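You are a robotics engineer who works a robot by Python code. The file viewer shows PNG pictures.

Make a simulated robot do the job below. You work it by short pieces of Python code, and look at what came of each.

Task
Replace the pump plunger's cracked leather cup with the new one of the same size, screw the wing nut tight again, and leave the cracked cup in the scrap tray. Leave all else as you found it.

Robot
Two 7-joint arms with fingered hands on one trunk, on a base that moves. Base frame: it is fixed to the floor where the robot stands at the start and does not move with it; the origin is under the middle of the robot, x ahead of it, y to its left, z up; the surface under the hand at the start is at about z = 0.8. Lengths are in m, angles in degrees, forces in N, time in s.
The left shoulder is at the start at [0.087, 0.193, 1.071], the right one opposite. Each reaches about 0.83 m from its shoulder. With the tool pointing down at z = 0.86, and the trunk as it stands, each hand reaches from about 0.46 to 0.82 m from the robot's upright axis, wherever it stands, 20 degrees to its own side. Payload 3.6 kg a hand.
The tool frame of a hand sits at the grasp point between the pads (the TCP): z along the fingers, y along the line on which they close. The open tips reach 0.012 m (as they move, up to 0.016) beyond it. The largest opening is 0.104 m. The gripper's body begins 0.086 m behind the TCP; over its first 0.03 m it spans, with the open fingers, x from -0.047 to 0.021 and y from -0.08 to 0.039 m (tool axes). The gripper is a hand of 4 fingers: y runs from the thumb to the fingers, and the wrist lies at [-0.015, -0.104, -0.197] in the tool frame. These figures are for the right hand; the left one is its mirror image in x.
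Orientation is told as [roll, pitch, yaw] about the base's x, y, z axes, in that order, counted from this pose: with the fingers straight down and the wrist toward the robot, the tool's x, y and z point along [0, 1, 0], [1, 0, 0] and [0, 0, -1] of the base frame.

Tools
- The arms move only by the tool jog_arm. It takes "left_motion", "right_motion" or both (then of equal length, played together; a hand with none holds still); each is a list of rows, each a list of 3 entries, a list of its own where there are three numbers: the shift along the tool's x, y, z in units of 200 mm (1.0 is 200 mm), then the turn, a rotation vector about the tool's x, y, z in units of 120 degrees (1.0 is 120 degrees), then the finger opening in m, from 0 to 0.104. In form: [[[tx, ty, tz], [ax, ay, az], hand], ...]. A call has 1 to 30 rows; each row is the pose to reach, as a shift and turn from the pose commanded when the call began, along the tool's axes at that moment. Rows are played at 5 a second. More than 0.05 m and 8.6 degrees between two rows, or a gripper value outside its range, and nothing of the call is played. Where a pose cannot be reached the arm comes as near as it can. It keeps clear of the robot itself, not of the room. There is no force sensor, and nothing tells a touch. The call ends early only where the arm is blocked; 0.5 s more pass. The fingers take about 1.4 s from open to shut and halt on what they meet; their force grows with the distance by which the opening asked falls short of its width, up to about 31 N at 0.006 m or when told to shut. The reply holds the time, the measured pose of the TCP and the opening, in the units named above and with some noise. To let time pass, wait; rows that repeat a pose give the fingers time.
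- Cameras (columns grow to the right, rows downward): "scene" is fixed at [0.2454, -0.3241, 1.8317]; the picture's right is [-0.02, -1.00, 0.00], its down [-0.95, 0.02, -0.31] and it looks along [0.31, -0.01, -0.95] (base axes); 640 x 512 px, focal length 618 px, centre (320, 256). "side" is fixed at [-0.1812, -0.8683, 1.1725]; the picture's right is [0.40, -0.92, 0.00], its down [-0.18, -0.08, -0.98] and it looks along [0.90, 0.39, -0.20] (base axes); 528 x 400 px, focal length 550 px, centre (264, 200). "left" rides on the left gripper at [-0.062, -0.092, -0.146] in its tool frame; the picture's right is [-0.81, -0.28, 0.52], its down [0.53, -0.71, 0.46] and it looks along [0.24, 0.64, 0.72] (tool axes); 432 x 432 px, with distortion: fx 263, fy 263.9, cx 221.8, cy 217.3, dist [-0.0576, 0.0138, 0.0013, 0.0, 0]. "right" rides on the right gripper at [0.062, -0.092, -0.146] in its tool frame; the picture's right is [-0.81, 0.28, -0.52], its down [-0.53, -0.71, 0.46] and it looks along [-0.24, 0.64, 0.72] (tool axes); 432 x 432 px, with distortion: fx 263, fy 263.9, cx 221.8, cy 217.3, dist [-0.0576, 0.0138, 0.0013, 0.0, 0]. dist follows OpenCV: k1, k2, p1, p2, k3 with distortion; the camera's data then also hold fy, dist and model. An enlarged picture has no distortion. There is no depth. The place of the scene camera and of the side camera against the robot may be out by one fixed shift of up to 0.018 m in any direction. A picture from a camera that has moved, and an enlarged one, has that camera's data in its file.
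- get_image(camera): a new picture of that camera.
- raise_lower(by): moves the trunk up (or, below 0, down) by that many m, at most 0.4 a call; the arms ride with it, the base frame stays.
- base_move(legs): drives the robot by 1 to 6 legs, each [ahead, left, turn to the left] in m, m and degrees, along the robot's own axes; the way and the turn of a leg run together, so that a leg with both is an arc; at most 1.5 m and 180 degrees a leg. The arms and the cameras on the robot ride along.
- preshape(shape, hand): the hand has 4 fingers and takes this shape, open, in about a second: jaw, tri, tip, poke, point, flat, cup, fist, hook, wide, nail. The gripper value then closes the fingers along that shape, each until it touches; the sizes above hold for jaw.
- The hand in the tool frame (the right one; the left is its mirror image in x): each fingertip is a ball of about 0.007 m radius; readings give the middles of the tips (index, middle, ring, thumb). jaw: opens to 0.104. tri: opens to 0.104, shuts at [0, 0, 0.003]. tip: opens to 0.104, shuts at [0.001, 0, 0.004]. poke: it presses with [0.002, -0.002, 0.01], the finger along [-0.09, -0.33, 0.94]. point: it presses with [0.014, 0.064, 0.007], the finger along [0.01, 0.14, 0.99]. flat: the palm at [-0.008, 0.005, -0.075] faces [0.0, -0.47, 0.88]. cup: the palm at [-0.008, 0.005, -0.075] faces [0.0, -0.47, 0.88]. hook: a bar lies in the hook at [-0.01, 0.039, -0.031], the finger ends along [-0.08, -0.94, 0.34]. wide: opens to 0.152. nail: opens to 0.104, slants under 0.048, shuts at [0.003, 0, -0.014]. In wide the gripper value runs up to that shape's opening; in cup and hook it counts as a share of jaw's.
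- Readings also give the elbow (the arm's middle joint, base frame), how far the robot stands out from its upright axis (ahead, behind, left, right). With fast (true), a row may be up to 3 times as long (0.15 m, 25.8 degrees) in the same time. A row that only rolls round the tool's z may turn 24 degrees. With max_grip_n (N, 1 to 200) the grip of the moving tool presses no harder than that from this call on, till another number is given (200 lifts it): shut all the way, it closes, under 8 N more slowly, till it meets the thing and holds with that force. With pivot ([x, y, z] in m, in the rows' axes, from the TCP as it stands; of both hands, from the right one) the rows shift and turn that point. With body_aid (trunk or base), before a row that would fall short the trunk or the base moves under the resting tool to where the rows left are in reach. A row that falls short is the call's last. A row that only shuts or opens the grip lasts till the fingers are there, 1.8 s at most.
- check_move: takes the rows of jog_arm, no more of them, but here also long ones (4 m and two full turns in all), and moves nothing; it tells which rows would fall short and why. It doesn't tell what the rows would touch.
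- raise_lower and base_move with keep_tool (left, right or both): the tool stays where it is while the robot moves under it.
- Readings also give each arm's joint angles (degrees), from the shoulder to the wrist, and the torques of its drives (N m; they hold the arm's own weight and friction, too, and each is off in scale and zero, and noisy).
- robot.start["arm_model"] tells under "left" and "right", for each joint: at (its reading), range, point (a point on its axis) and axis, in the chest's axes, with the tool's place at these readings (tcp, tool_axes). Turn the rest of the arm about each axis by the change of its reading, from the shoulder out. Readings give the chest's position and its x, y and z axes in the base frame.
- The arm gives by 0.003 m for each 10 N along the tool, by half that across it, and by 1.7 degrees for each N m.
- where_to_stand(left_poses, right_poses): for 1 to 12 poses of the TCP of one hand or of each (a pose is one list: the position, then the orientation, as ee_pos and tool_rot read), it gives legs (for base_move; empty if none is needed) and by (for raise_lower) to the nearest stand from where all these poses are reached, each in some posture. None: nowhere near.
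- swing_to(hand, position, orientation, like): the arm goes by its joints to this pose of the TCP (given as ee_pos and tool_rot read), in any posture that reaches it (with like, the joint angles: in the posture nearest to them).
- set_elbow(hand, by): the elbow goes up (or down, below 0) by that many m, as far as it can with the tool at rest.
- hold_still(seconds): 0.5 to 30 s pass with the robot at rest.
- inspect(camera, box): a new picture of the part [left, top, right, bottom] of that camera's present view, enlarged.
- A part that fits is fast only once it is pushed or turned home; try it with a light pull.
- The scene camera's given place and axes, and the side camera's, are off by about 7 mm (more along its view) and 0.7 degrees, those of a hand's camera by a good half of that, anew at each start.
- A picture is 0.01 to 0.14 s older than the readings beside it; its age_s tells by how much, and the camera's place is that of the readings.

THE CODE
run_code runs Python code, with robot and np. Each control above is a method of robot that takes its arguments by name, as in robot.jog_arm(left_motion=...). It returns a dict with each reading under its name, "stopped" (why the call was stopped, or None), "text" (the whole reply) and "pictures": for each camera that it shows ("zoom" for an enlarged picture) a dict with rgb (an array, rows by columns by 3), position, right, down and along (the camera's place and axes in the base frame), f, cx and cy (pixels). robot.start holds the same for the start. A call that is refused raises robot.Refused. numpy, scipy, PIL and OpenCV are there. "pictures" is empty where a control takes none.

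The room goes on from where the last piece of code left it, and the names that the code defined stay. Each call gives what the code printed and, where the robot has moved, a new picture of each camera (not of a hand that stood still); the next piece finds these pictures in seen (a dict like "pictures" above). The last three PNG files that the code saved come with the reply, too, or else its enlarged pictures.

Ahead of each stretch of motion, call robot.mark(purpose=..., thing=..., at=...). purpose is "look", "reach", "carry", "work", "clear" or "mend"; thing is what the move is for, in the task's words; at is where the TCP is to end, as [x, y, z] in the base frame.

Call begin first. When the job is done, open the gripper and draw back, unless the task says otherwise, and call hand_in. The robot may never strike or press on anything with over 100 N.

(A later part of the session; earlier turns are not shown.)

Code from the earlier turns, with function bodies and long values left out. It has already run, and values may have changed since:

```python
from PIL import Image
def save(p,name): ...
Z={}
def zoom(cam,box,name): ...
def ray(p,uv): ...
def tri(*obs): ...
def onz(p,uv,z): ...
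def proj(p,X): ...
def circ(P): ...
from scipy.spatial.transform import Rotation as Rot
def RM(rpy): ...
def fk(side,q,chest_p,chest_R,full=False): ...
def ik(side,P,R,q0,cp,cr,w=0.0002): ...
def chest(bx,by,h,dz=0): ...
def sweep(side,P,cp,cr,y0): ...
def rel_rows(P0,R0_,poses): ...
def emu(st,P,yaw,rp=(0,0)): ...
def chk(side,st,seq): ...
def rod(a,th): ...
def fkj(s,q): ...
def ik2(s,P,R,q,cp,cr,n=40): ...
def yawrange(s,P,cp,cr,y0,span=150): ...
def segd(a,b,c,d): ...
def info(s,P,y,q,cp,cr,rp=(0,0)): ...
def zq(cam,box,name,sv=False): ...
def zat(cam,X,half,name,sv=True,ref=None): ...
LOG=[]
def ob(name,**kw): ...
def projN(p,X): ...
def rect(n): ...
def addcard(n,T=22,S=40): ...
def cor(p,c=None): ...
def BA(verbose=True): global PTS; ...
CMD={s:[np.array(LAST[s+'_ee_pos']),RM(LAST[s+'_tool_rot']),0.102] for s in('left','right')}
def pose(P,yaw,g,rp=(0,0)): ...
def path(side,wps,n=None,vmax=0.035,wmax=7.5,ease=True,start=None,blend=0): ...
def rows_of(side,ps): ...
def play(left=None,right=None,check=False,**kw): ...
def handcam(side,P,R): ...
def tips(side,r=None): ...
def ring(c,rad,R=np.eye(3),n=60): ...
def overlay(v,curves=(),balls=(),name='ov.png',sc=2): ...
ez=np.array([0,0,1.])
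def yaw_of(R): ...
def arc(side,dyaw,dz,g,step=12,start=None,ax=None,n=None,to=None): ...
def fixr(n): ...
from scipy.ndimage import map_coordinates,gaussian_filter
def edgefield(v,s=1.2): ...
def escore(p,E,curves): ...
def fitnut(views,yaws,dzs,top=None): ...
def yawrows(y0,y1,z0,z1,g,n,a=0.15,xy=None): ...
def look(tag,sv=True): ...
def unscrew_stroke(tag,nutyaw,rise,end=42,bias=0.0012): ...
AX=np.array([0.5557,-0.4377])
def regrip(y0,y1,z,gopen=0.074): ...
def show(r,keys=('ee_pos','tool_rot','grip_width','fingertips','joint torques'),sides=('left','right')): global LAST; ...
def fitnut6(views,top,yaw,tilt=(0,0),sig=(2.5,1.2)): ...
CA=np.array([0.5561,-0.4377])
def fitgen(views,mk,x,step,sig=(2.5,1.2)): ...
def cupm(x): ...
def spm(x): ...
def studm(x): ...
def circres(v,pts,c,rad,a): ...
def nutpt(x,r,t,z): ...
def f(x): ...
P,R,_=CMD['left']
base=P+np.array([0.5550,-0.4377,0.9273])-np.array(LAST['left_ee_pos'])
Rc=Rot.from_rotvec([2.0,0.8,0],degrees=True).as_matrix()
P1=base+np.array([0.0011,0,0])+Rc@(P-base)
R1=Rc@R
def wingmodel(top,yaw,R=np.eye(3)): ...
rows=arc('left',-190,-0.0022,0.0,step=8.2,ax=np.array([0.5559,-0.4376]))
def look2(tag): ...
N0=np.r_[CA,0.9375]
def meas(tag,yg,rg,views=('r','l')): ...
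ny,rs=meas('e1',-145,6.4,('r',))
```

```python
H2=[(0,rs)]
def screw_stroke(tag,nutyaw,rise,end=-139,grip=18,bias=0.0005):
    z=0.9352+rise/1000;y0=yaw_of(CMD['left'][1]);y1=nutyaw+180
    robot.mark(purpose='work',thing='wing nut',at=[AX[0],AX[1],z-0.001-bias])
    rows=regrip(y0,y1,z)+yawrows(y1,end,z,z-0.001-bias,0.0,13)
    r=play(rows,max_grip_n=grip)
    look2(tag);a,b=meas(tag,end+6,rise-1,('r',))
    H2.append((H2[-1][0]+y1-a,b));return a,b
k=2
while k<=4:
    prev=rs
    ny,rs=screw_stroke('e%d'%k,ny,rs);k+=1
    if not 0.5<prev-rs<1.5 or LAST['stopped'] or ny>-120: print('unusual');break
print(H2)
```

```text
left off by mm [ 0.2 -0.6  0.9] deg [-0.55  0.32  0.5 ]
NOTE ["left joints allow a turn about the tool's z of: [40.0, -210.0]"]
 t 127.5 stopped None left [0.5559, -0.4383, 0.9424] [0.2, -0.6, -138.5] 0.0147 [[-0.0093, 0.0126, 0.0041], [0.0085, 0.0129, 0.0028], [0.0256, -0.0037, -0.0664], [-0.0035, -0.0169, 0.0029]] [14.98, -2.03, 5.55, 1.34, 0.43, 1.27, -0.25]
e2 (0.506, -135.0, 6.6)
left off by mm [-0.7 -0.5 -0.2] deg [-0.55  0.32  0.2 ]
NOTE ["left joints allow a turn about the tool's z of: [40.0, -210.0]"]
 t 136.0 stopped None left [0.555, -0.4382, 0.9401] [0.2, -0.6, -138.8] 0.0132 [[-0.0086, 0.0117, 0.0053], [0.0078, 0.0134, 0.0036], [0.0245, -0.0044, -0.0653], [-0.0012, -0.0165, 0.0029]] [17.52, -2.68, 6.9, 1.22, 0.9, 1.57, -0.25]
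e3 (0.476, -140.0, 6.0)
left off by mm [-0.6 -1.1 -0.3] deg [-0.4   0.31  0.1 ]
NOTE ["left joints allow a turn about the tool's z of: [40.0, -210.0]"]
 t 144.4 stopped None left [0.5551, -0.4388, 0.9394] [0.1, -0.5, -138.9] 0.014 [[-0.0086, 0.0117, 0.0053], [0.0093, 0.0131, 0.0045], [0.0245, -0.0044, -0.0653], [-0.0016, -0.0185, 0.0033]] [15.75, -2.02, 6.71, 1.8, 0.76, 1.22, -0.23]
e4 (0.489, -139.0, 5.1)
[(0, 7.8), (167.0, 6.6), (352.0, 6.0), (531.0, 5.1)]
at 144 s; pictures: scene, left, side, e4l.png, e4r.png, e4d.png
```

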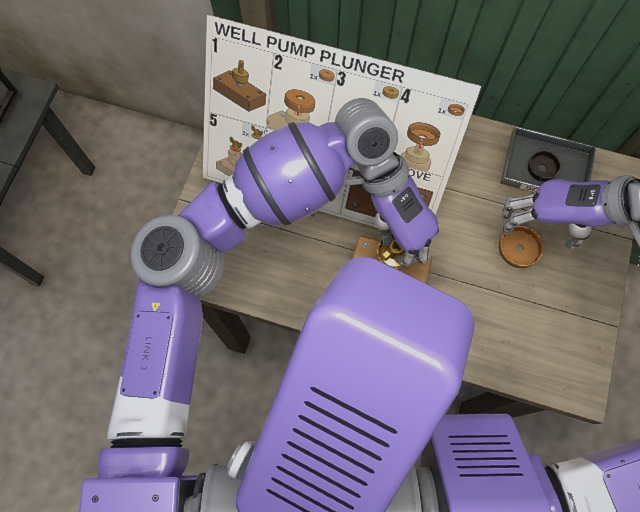

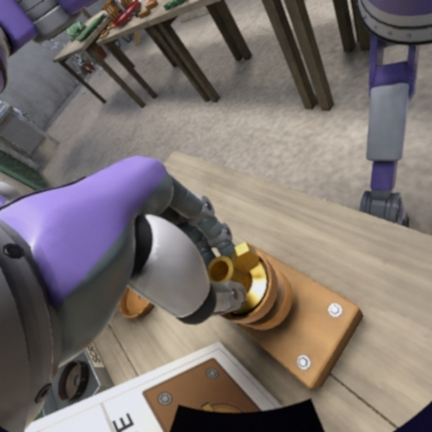

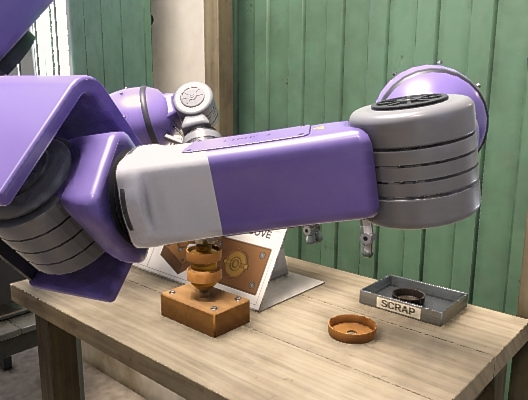

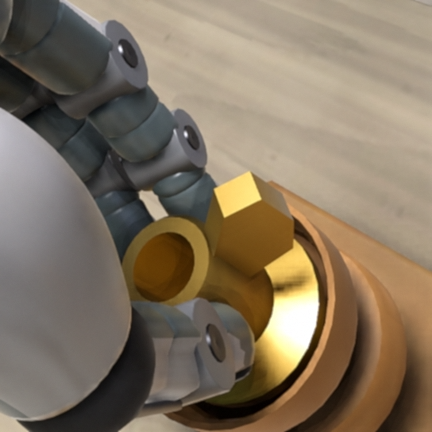

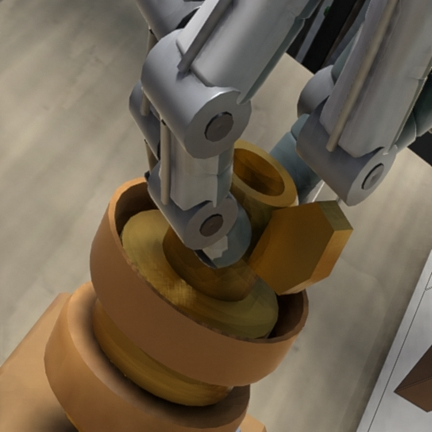

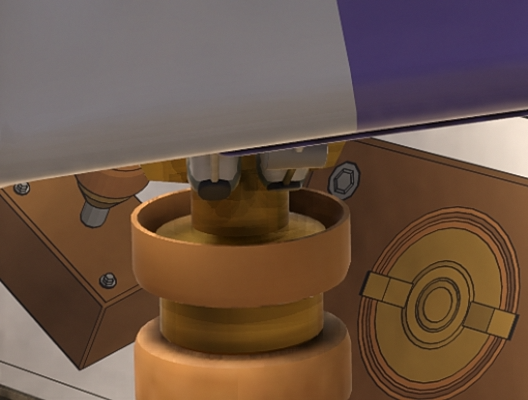

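```python
print(Z['e1r']['cx'],Z['e1r']['cy'],Z['e4r']['cx'],Z['e4r']['cy'],LAST['right_ee_pos'],LAST['right_tool_rot'])
while k<=7:
    prev=rs
    ny,rs=screw_stroke('e%d'%k,ny,rs,end=-137);k+=1
    if not 0.4<prev-rs<1.6 or LAST['stopped'] or ny>-120 or rs<1.6: print('unusual');break
print(H2)
```

```text
359.0 813.6 359.0 818.4 [0.5717, -0.6549, 0.9509] [0.0, 0.0, 68.0]
left off by mm [-0.3 -0.1  0.5] deg [-0.48  0.51  0.2 ]
NOTE ["left joints allow a turn about the tool's z of: [40.0, -210.0]"]
 t 152.7 stopped None left [0.5554, -0.4378, 0.9393] [0.0, -0.7, -136.8] 0.0155 [[-0.0093, 0.0123, 0.0042], [0.0095, 0.0131, 0.0031], [0.0254, -0.0032, -0.0658], [-0.0022, -0.0167, 0.0029]] [17.52, -1.94, 7.18, 1.5, 0.81, 1.2, -0.3]
e5 (0.492, -135.0, 4.0)
left off by mm [-0.4 -0.4  0.5] deg [-0.48  0.37  0.  ]
NOTE ["left joints allow a turn about the tool's z of: [40.0, -210.0]"]
 t 161.1 stopped None left [0.5553, -0.4381, 0.9382] [0.1, -0.6, -137.0] 0.0146 [[-0.0078, 0.0136, 0.0032], [0.0085, 0.0143, 0.0029], [0.0254, -0.0032, -0.0658], [-0.0022, -0.0167, 0.0029]] [16.89, -1.56, 6.54, 1.42, 0.56, 1.34, -0.24]
e6 (0.462, -135.0, 2.8)
left off by mm [-1.  -0.2  0.7] deg [-0.49  0.23  0.  ]
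NOTE ["left joints allow a turn about the tool's z of: [40.0, -210.0]"]
 t 169.4 stopped None left [0.5547, -0.4379, 0.9372] [0.2, -0.5, -137.0] 0.0147 [[-0.0089, 0.0122, 0.0042], [0.0099, 0.0129, 0.0029], [0.0254, -0.0032, -0.0658], [-0.0022, -0.0167, 0.0029]] [17.4, -1.8, 6.05, 0.97, 0.3, 1.18, -0.21]
e7 (0.458, -136.0, 1.8)
[(0, 7.8), (167.0, 6.6), (352.0, 6.0), (531.0, 5.1), (707.0, 4.0), (887.0, 2.8), (1068.0, 1.8)]
at 169 s; pictures: scene, side, e7l.png, e7r.png, e7d.png
```

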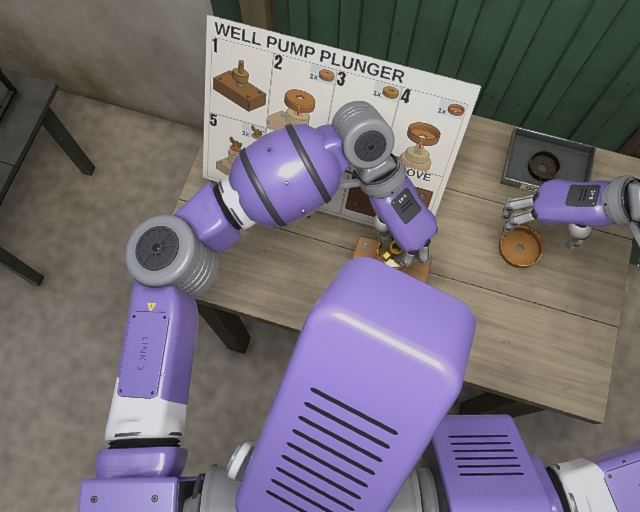

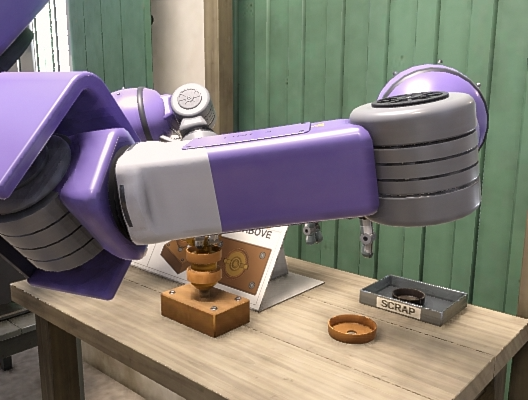

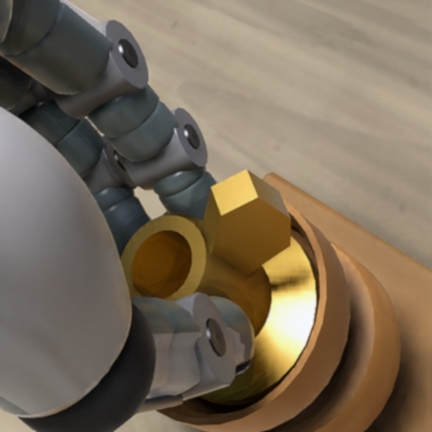

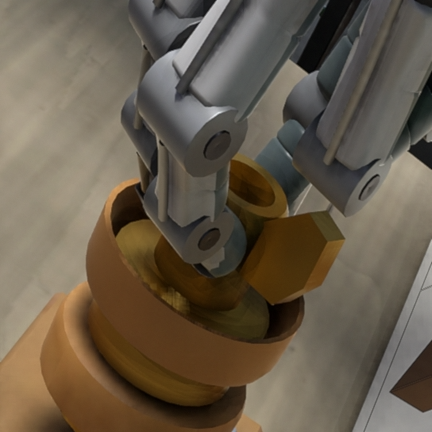

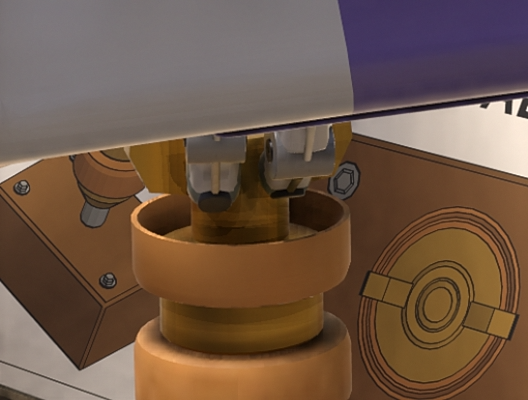

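```python
ny,rs=screw_stroke('e8',ny,1.5,end=-137,grip=20,bias=0.0002)
print(H2)
```

```text
left off by mm [-1.1 -0.4  0.3] deg [-0.34  0.37 -0.1 ]
NOTE ["left joints allow a turn about the tool's z of: [40.0, -210.0]"]
 t 177.9 stopped None left [0.5546, -0.4381, 0.9358] [0.0, -0.5, -137.1] 0.0129 [[-0.0089, 0.0122, 0.0042], [0.0074, 0.0125, 0.0037], [0.0254, -0.0032, -0.0658], [-0.0002, -0.0177, 0.0026]] [16.56, -2.32, 7.19, 1.55, 1.03, 0.89, -0.11]
e8 (0.44, -140.0, 1.0)
[(0, 7.8), (167.0, 6.6), (352.0, 6.0), (531.0, 5.1), (707.0, 4.0), (887.0, 2.8), (1068.0, 1.8), (1252.0, 1.0)]
at 178 s; pictures: scene, side, e8l.png, e8r.png, e8d.png
```

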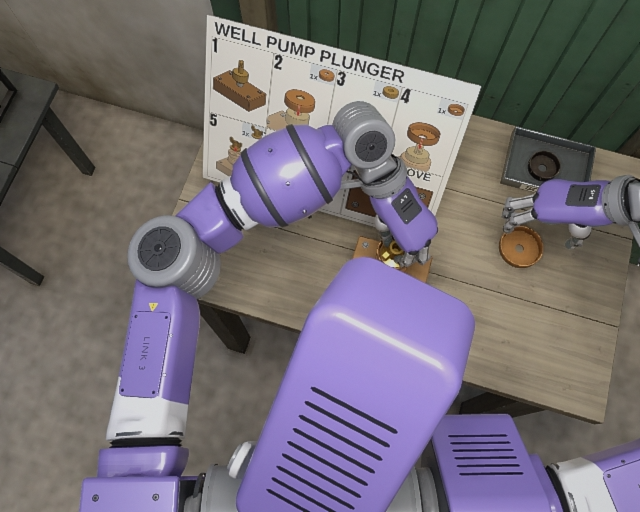

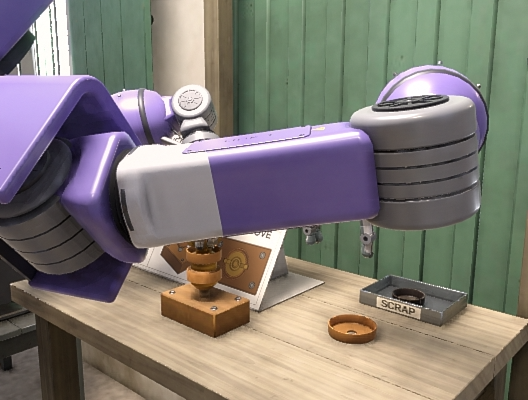

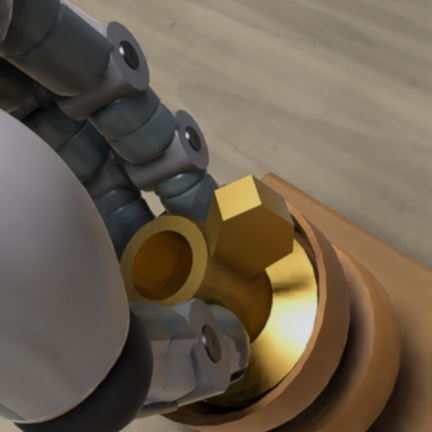

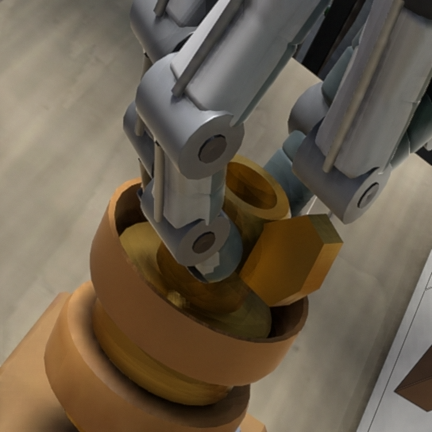

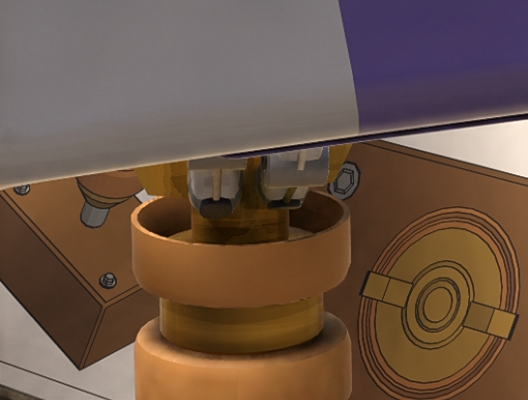

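```python
z=0.9357
robot.mark(purpose='work',thing='wing nut',at=[AX[0],AX[1],z-0.0004])
rows=regrip(-137,40,z)+yawrows(40,-35,z,z-0.0004,0.0,10)
r=play(rows,max_grip_n=200)
look2('e9');a,b=meas('e9',-25,0.6,('r',));meas('e9',-25,0.2,('l',))
```

```text
left off by mm [ 2.6  2.4 -0.1] deg [ 0.21 -0.75  0.5 ]
NOTE ["left joints allow a turn about the tool's z of: [150.0, -100.0]"]
 t 185.8 stopped None left [0.5583, -0.4353, 0.9352] [0.6, -0.5, -34.5] 0.0123 [[-0.0078, 0.0147, 0.0035], [0.0091, 0.0109, 0.0029], [0.025, -0.0036, -0.0651], [-0.0086, -0.0149, 0.0024]] [13.49, -3.34, 9.75, -0.07, -0.5, 2.61, 0.17]
e9 (0.356, -6.0, 0.7)
e9 (0.327, -19.0, 1.9)
at 186 s; pictures: scene, left, side, e9l.png, e9r.png, e9d.png
```

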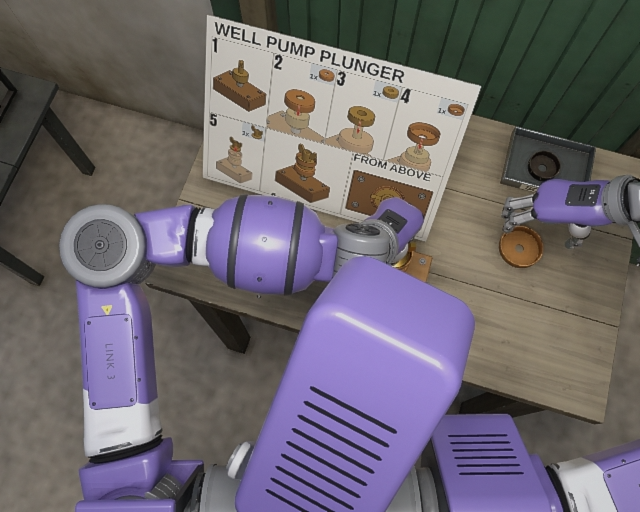

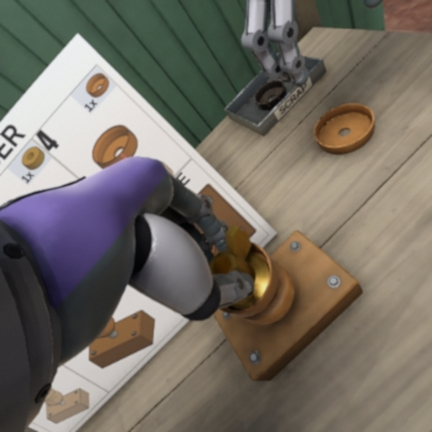

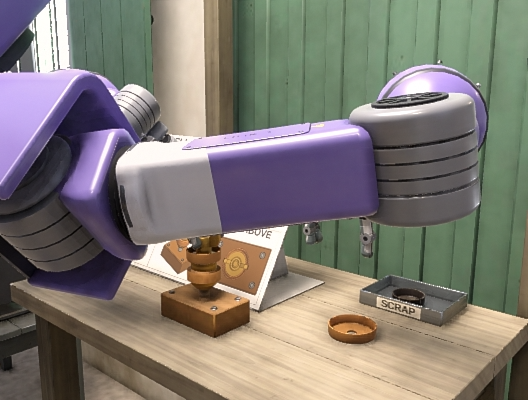

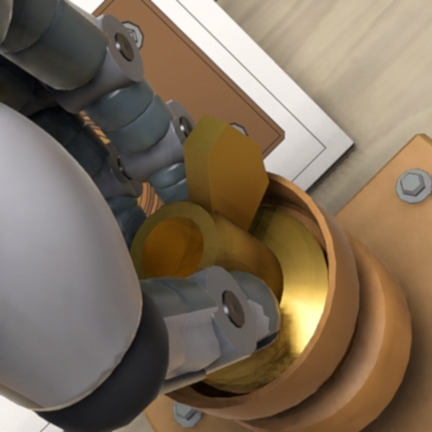

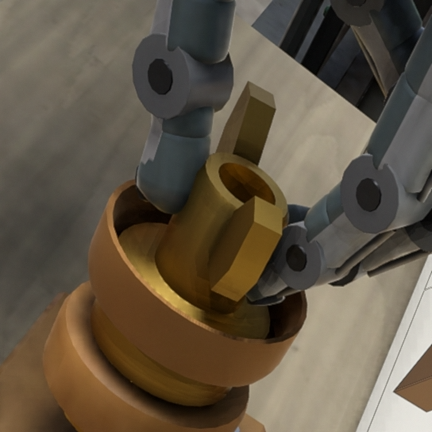

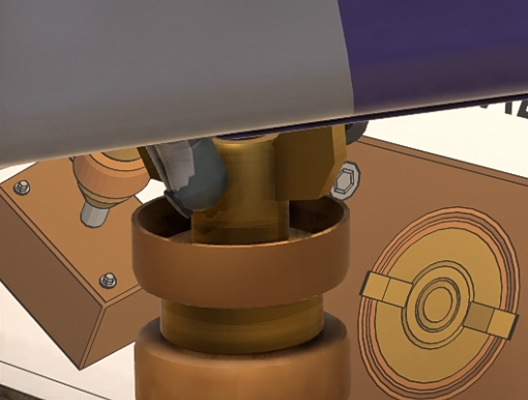

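```python
def wingyaw(v,far,near,z=0.9475):
    a=onz(cor(v),far,z);b=onz(cor(v),near,z);d=a-b;return round(float(np.degrees(np.arctan2(-d[0],d[1]))),1),round(float(np.linalg.norm(d)),4)
print(wingyaw('e9r',(261.5,95),(267.5,214.5)),wingyaw('g1r',(237,129),(193,219)))
b=fitnut(['e9r'],np.arange(-4,16,0.5),np.arange(-0.0005,0.0016,0.0002),top=N0);print(b)
overlay('e9r',wingmodel(N0+b[0][2]/1000*ez,b[0][1]),tips('left'),'o1.png')
zq('left',[185,200,285,300],'e9l2',True)
```

```text
(1.3, 0.0478) (-17.1, 0.047)
[(0.479, 1.5, 0.7), (0.479, 1.0, 0.7), (0.473, 0.5, 0.7)]
at 186 s; pictures: o1.png, e9l2.png
```

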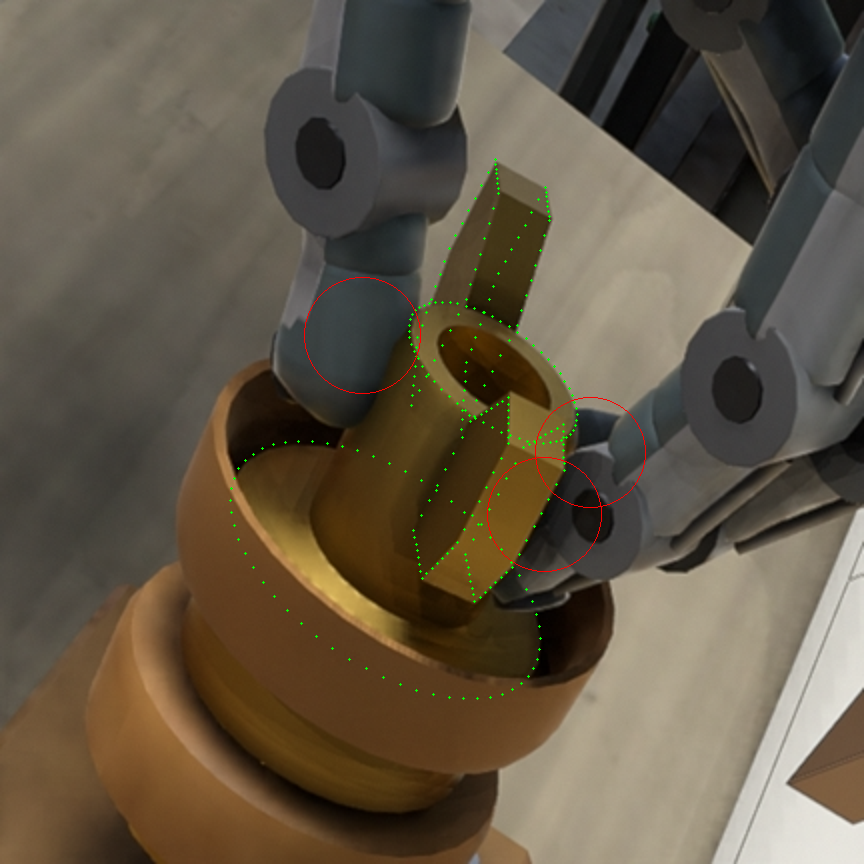

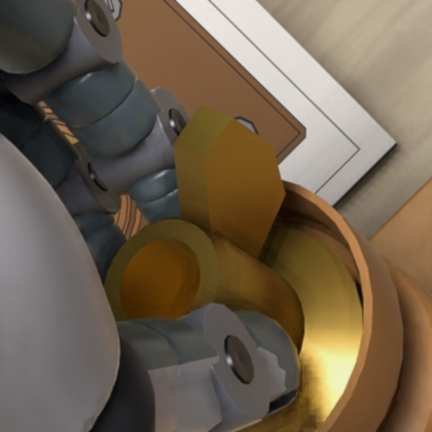

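```python
z=CMD['left'][0][2]
robot.mark(purpose='work',thing='wing nut',at=[AX[0],AX[1],z])
r=play([pose([*AX,z],y,0.0) for y in(-38,-42,-46,-49)])
look2('f1');print(fitnut(['f1r'],np.arange(-20,6,0.5),np.arange(-0.0003,0.0014,0.0002),top=N0))
```

```text
left off by mm [ 4.   2.7 -0.4] deg [ 0.09 -0.86  1.2 ]
NOTE ["left joints allow a turn about the tool's z of: [130.0, -120.0]"]
 t 186.9 stopped None left [0.5597, -0.435, 0.9349] [0.7, -0.5, -47.8] 0.0123 [[-0.0078, 0.0147, 0.0035], [0.0095, 0.01, 0.0034], [0.025, -0.0036, -0.0651], [-0.0086, -0.0149, 0.0024]] [14.29, -3.22, 10.52, 1.46, 0.11, 2.98, 0.03]
[(0.493, -4.0, 0.7), (0.49, -4.0, 0.5), (0.489, -3.5, 0.7)]
at 187 s; pictures: scene, left, side, f1l.png, f1r.png, f1d.png
```

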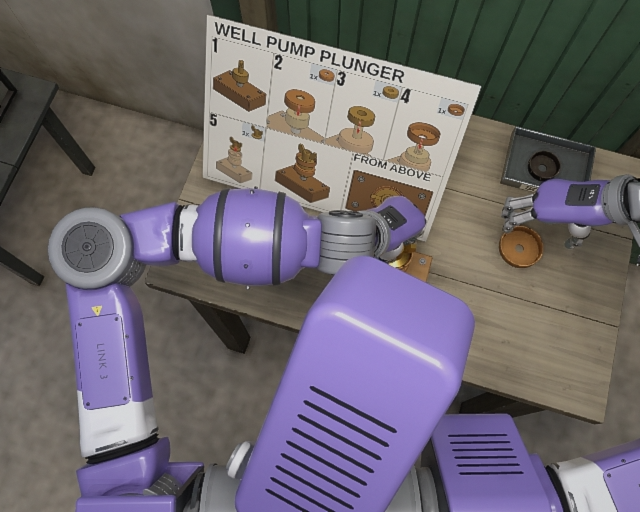

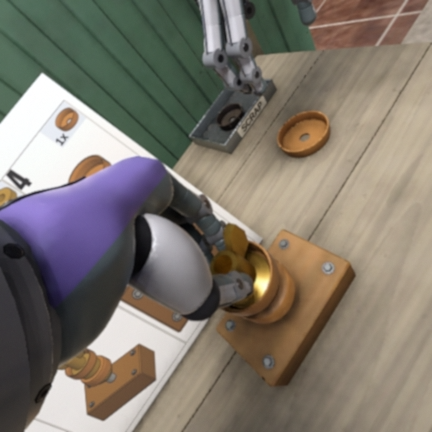

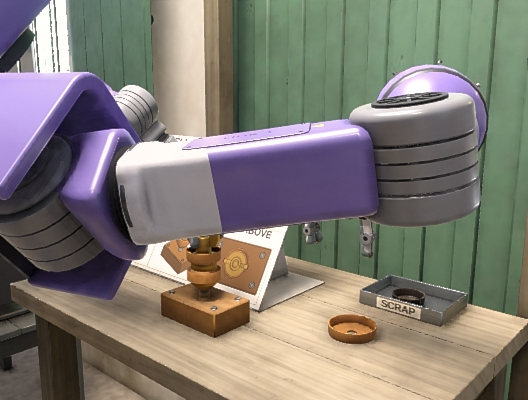

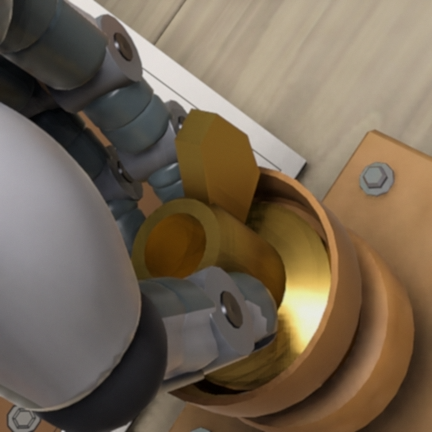

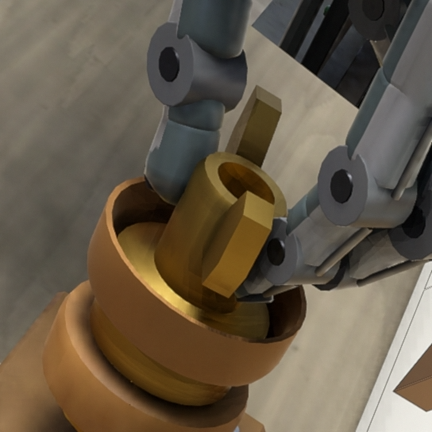

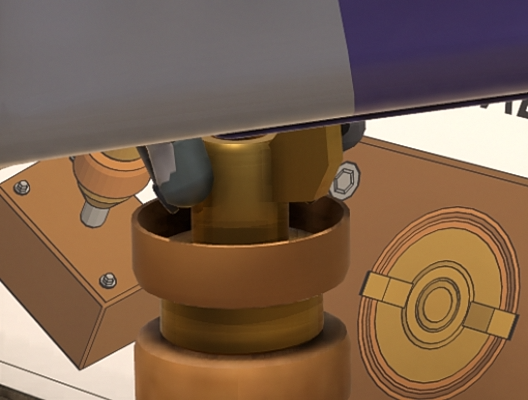

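```python
P,R,_=CMD['left']
robot.mark(purpose='clear',thing='wing nut',at=P.tolist())
r=play([(P,R,0.048)])
look2('f2');print(fitnut(['f2r'],np.arange(-20,12,0.5),np.arange(-0.0003,0.0014,0.0002),top=N0))
```

```text
left off by mm [-0.1 -1.  -0.3] deg [ 0.07 -0.08  0.  ]
NOTE ["left joints allow a turn about the tool's z of: [130.0, -120.0]"]
 t 188.6 stopped None left [0.5556, -0.4387, 0.935] [0.1, 0.0, -49.0] 0.0483 [[-0.009, 0.0316, 0.0036], [0.0093, 0.0315, 0.0037], [0.0249, -0.0071, -0.0559], [-0.0009, -0.0319, 0.0032]] [14.71, 0.58, 7.36, -1.02, -0.39, 0.43, -0.04]
[(0.443, -3.0, 1.1), (0.439, -3.0, 0.9), (0.435, -2.5, 1.1)]
at 189 s; pictures: scene, left, side, f2l.png, f2r.png, f2d.png
```

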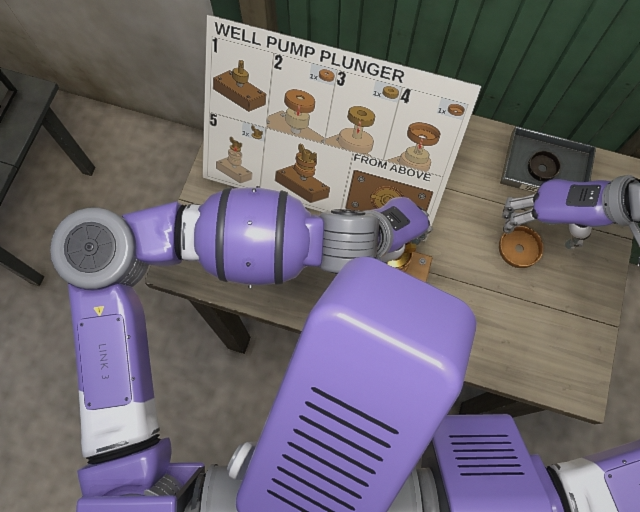

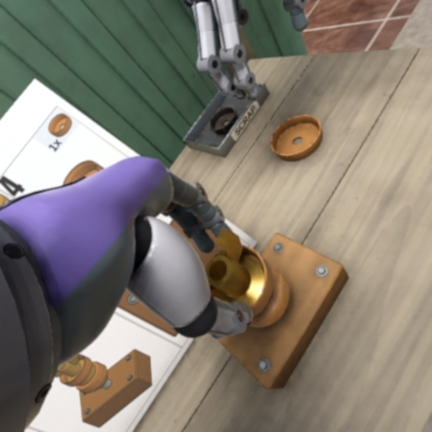

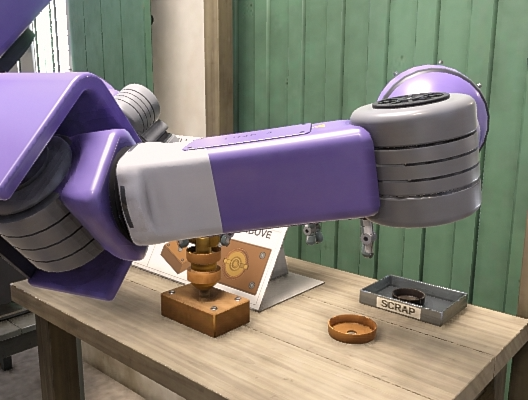

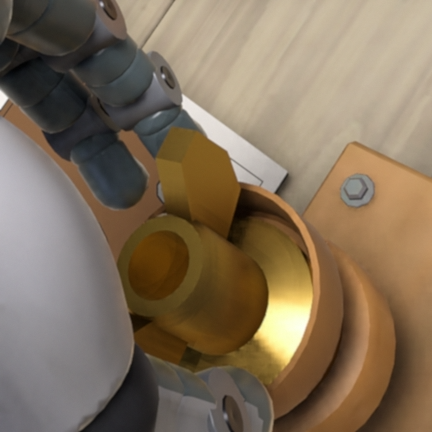

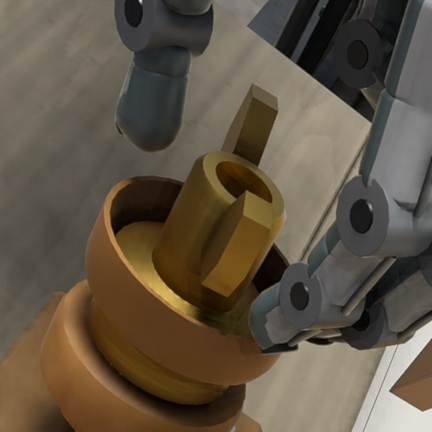

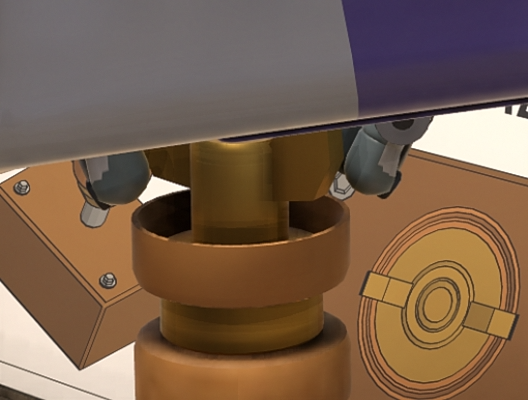

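```python
def wrench(r,base):
    q=np.radians(r['left_joint angles']);cr=np.array(r['chest axes']).T;cp=np.array(r['chest position'])
    p,R,J,ps=fkj('left',q);J=J.copy();J[3:]/=0.3
    Jw=np.vstack([cr@J[:3],cr@J[3:]]);dt=np.array(r['left_joint torques'])-np.array(base)
    W=1/np.array([0.8,0.8,0.5,0.5,0.15,0.15,0.06]);pri=np.diag([1/60]*3+[1/0.4,1/0.4,1/2])
    A=np.vstack([Jw.T*W[:,None],pri]);x=np.linalg.lstsq(A,np.r_[dt*W,np.zeros(6)],rcond=None)[0]
    d=np.array(r['left_ee_pos'])-np.r_[CA,0.927]
    return np.round(x[:3],1),np.round(x[3:]+np.cross(d,x[:3]),2)
print(wrench(LOG[-2],LOG[-1]['left_joint torques']))
print(wrench(LOG[-3],[14.4,0.9,6.9,-1.1,-0.5,0.25,-0.03]))
zq('side',[165,210,250,274],'f2d2')
def big(n,box,s=5):
    a=np.asarray(Z[n]['rgb']).astype(float);a=(255*(a/255)**0.6).astype(np.uint8)
    return Image.fromarray(a).crop(box).resize(((box[2]-box[0])*s,(box[3]-box[1])*s),Image.BICUBIC)
bx=(160,190,350,290)
A=big('g1d',bx);B=big('f2d2',bx);im=Image.new('RGB',(A.width,A.height*2));im.paste(A,(0,0));im.paste(B,(0,A.height));im.save('cmp.png')
```

```text
(array([-4.6, -8.2,  2.1]), array([-0.19, -0.09, -0.51]))
(array([ -2. , -10.4,   0.4]), array([ 0.12,  0.01, -0.25]))
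at 189 s; pictures: cmp.png
```

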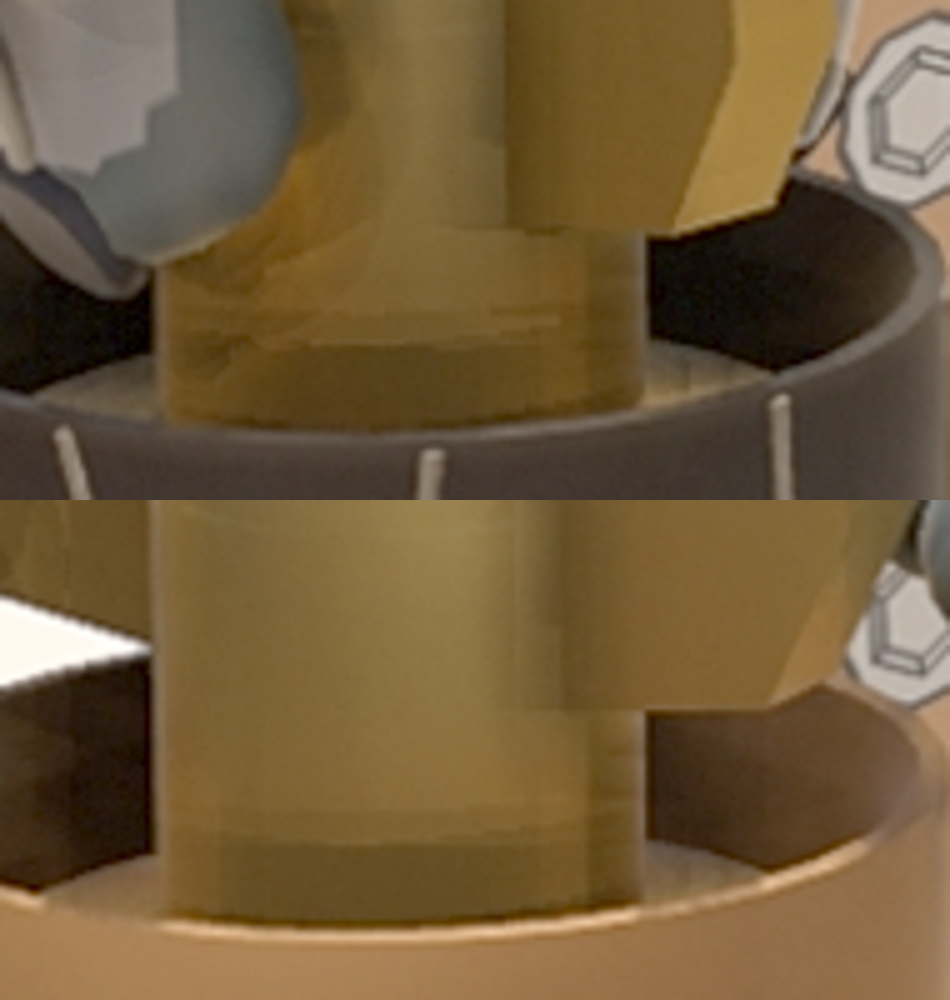

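```python
z=CMD['left'][0][2]
robot.mark(purpose='work',thing='wing nut',at=[AX[0],AX[1],z])
r=play([pose([*AX,z],-49,0.0)]+[pose([*AX,z],y,0.0) for y in(-52,-56,-60,-64,-67)])
look2('f3');print(fitnut(['f3r'],np.arange(-28,2,0.5),np.arange(-0.0003,0.0014,0.0002),top=N0))
print(wrench(LOG[-1],[14.9,0.3,7.4,-0.8,-0.25,0.5,-0.04]))
```

```text
left off by mm [ 7.3  3.5 -0.3] deg [ 0.42 -0.47  0.9 ]
NOTE ["left joints allow a turn about the tool's z of: [110.0, -140.0]"]
 t 191.9 stopped None left [0.563, -0.4342, 0.935] [0.6, 0.2, -66.1] 0.0123 [[-0.0071, 0.0173, 0.0038], [0.0086, 0.0033, 0.0008], [0.0247, -0.0042, -0.0662], [-0.0088, -0.0148, 0.002]] [12.88, -6.57, 9.92, 3.96, 2.27, 2.97, 0.35]
[(0.424, -6.0, 0.5), (0.424, -6.0, 0.7), (0.42, -6.5, 0.5)]
(array([-11. ,  -9.9,   0.5]), array([-0.1 ,  0.1 , -0.42]))
at 192 s; pictures: scene, left, side, f3l.png, f3r.png, f3d.png
```

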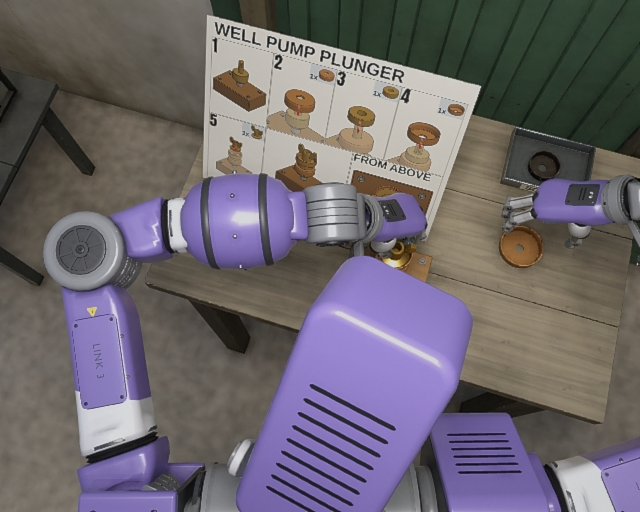

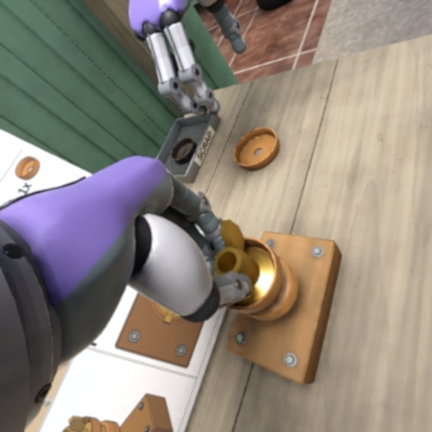

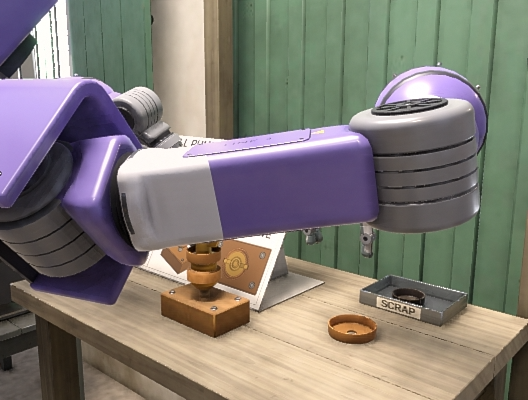

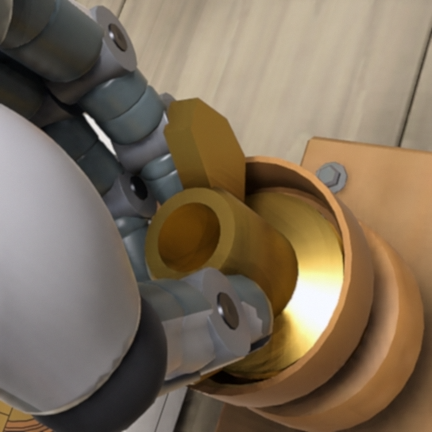

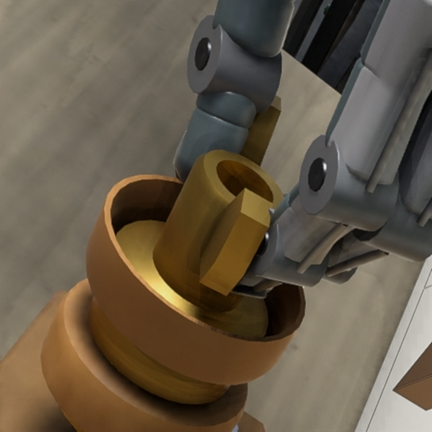

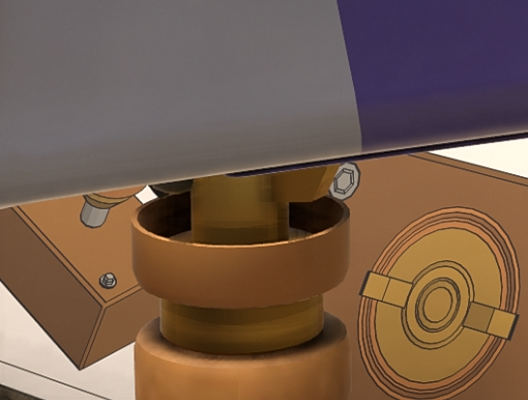

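```python
q=AX+np.array([0.002,0.001])
robot.mark(purpose='work',thing='wing nut',at=[q[0],q[1],z])
r=play([pose([*(AX+(q-AX)*s),z],y,0.0) for s,y in((0.3,-70),(0.7,-74),(1,-77))])
look2('f4');print(fitnut(['f4r'],np.arange(-28,2,0.5),np.arange(-0.0003,0.0014,0.0002),top=N0))
print(wrench(LOG[-1],[15.0,0.1,7.4,-0.7,-0.15,0.5,-0.04]))
```

```text
left off by mm [6.4 3.8 0.7] deg [-0.27 -0.58  1.4 ]
NOTE ["left joints allow a turn about the tool's z of: [100.0, -150.0]"]
 t 193.1 stopped None left [0.5641, -0.4329, 0.936] [0.5, -0.4, -75.6] 0.0099 [[-0.0063, 0.0193, 0.004], [0.01, -0.0066, -0.0031], [0.0247, -0.0042, -0.0662], [-0.0099, -0.0119, 0.0016]] [13.97, -6.96, 9.39, 3.09, 1.82, 2.59, -0.01]
[(0.438, -9.0, 0.3), (0.437, -9.0, 0.5), (0.434, -9.0, 0.1)]
(array([ -7.7, -10.8,   0.3]), array([ 0.14,  0.04, -0.67]))
at 193 s; pictures: scene, left, side, f4l.png, f4r.png, f4d.png
```

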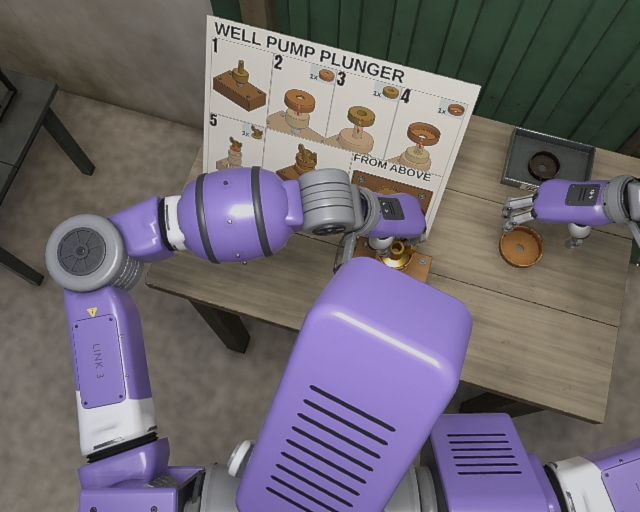

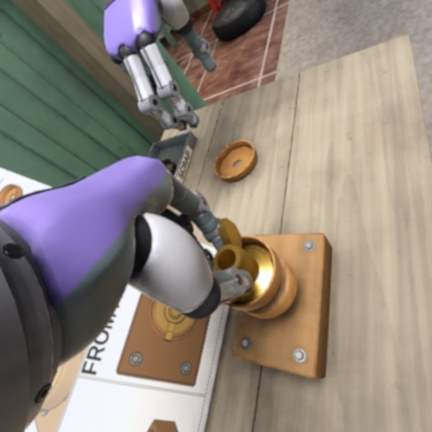

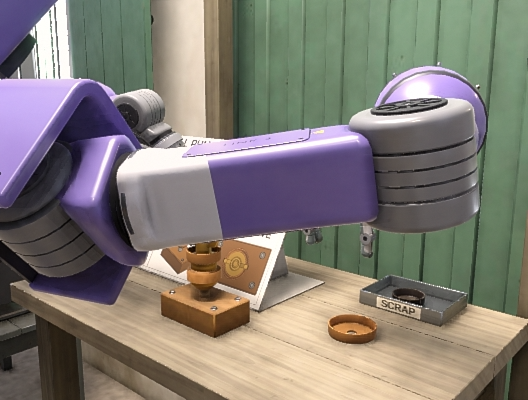

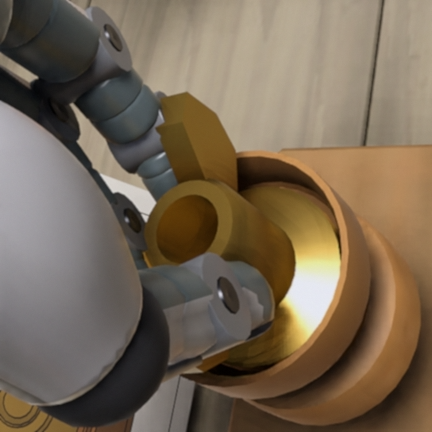

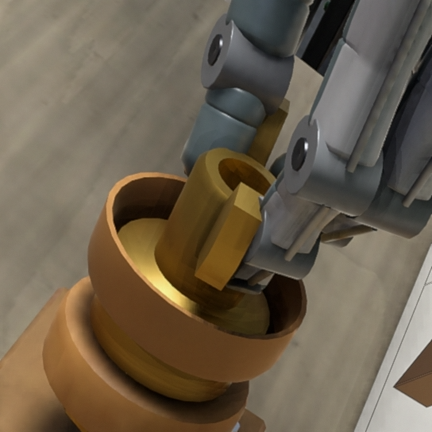

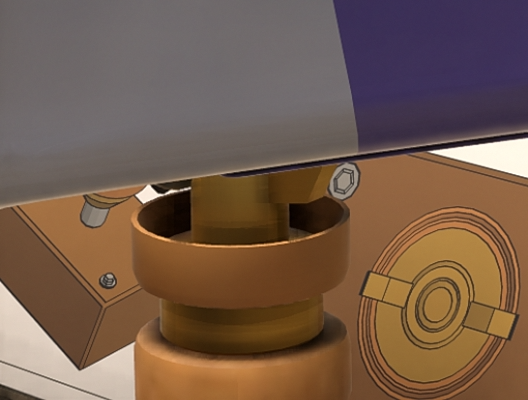

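```python
def flangez(v,zg):
    p=cor(v);a=np.asarray(Z[v]['rgb']).astype(float);g=((a[...,0]+a[...,1])/510)**2.2*255;g=gaussian_filter(g,(0.8,1.2));out=[]
    fw=np.r_[np.array(p['along'])[:2],0];fw=(np.r_[CA,0]-np.r_[np.array(p['position'])[:2],0]);fw/=np.linalg.norm(fw);lf=np.cross(ez,fw)
    for sg in(1,-1):
        zs=[]
        for ang in np.linspace(39,50,8):
            X=N0+(zg/1000-0.0305)*ez+0.0219*(np.cos(np.radians(ang))*fw+sg*np.sin(np.radians(ang))*lf)
            uv=projN(p,X)-0.5;k=(projN(p,X)-projN(p,X+0.001*ez))[1];t=np.arange(-4,4.01,0.05)
            pr=map_coordinates(g,[uv[1]+t,uv[0]+0*t],order=3);d=np.gradient(pr);i=d.argmax();w=np.maximum(d-0.5*d[i],0)*(abs(t-t[i])<2)
            zs.append(zg-(w@t/w.sum())/k)
        out.append(np.median(zs))
    return out
off=[('g1d',0),('g2d',66),('h1d',66),('h2d',231),('u3d',408),('u4d',593),('u5d',774),('u6d',950),('u7d',1134),('u8d',1314)]
on=[('e1d',1310),('e2d',1143),('e3d',958),('e4d',779),('e5d',603),('e6d',423),('e7d',242),('e8d',58),('e9d',19),('f1d',14),('f2d',14.5),('f3d',12),('f4d',9)]
for v,ang in off+on:
    zg=ang/180;o=flangez(v,zg);print(v,ang,np.round(np.array(o)-zg,2))
```

```text
g1d 0 [-0.8  -0.89]
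g2d 66 [-0.79 -0.84]
h1d 66 [0.16 0.27]
h2d 231 [-0.01  0.24]
u3d 408 [-0.05  0.16]
u4d 593 [-0.99  0.24]
u5d 774 [0.05 0.21]
u6d 950 [0.09 0.28]
u7d 1134 [0.16 0.34]
u8d 1314 [0.2  0.34]
e1d 1310 [-0.08  0.06]
e2d 1143 [-0.14  0.01]
e3d 958 [-0.16 -0.06]
e4d 779 [-0.15 -0.07]
e5d 603 [-0.14 -0.06]
e6d 423 [-0.13 -0.08]
e7d 242 [-0.14 -0.11]
e8d 58 [-0.13  0.  ]
e9d 19 [-0.13 -0.07]
f1d 14 [-0.22 -0.07]
f2d 14.5 [-0.1   0.06]
f3d 12 [-0.19 -0.03]
f4d 9 [-0.21 -0.03]
at 193 s; pictures: none, as the robot has not moved
```

```python
Lp=[pose([0.5600,-0.4355,z],-76,0.02),pose([0.5595,-0.4357,z],-72,0.035),pose([0.558,-0.4365,z],-66,0.05),pose([0.5565,-0.4373,z+0.002],-59,0.062)]
Lp+=path('left',[pose([*AX,1.0],-52,0.075),pose([0.55,-0.28,1.06],-45,0.102)],start=Lp[-1],n=10,blend=0.7)
robot.mark(purpose='clear',thing='wing nut',at=[0.55,-0.28,1.06])
r=play(Lp)
zat('right',np.r_[CA,0.915],55,'end_r');zq('scene',[345,215,445,295],'end_s',True);zat('left',np.r_[CA,0.91],50,'end_l')
look2('f5');print(fitnut(['f5r','end_s'],np.arange(-20,2,0.5),np.arange(-0.0003,0.0014,0.0002),top=N0))
for n in('end_r','end_s','end_l'): save(Z[n],n+'_.png')
```

```text
left off by mm [-1.3 -2.  -1.9] deg [-0.14  0.14 -0.  ]
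NOTE ["left joints allow a turn about the tool's z of: [150.0, -130.0]"]
 t 196.4 stopped None left [0.5487, -0.282, 1.0581] [-0.2, 0.0, -45.0] 0.0976 [[-0.0091, 0.0558, 0.0038], [0.008, 0.0578, 0.0036], [0.0245, -0.0073, -0.056], [0.0003, -0.0589, 0.0022]] [12.71, -1.72, 5.94, -1.99, -0.26, 0.49, -0.12]
[(1.101, -11.5, 1.1), (1.096, -11.5, 1.3), (1.089, -11.5, 0.9)]
at 196 s; pictures: scene, left, side, end_r_.png, end_s_.png, end_l_.png
```

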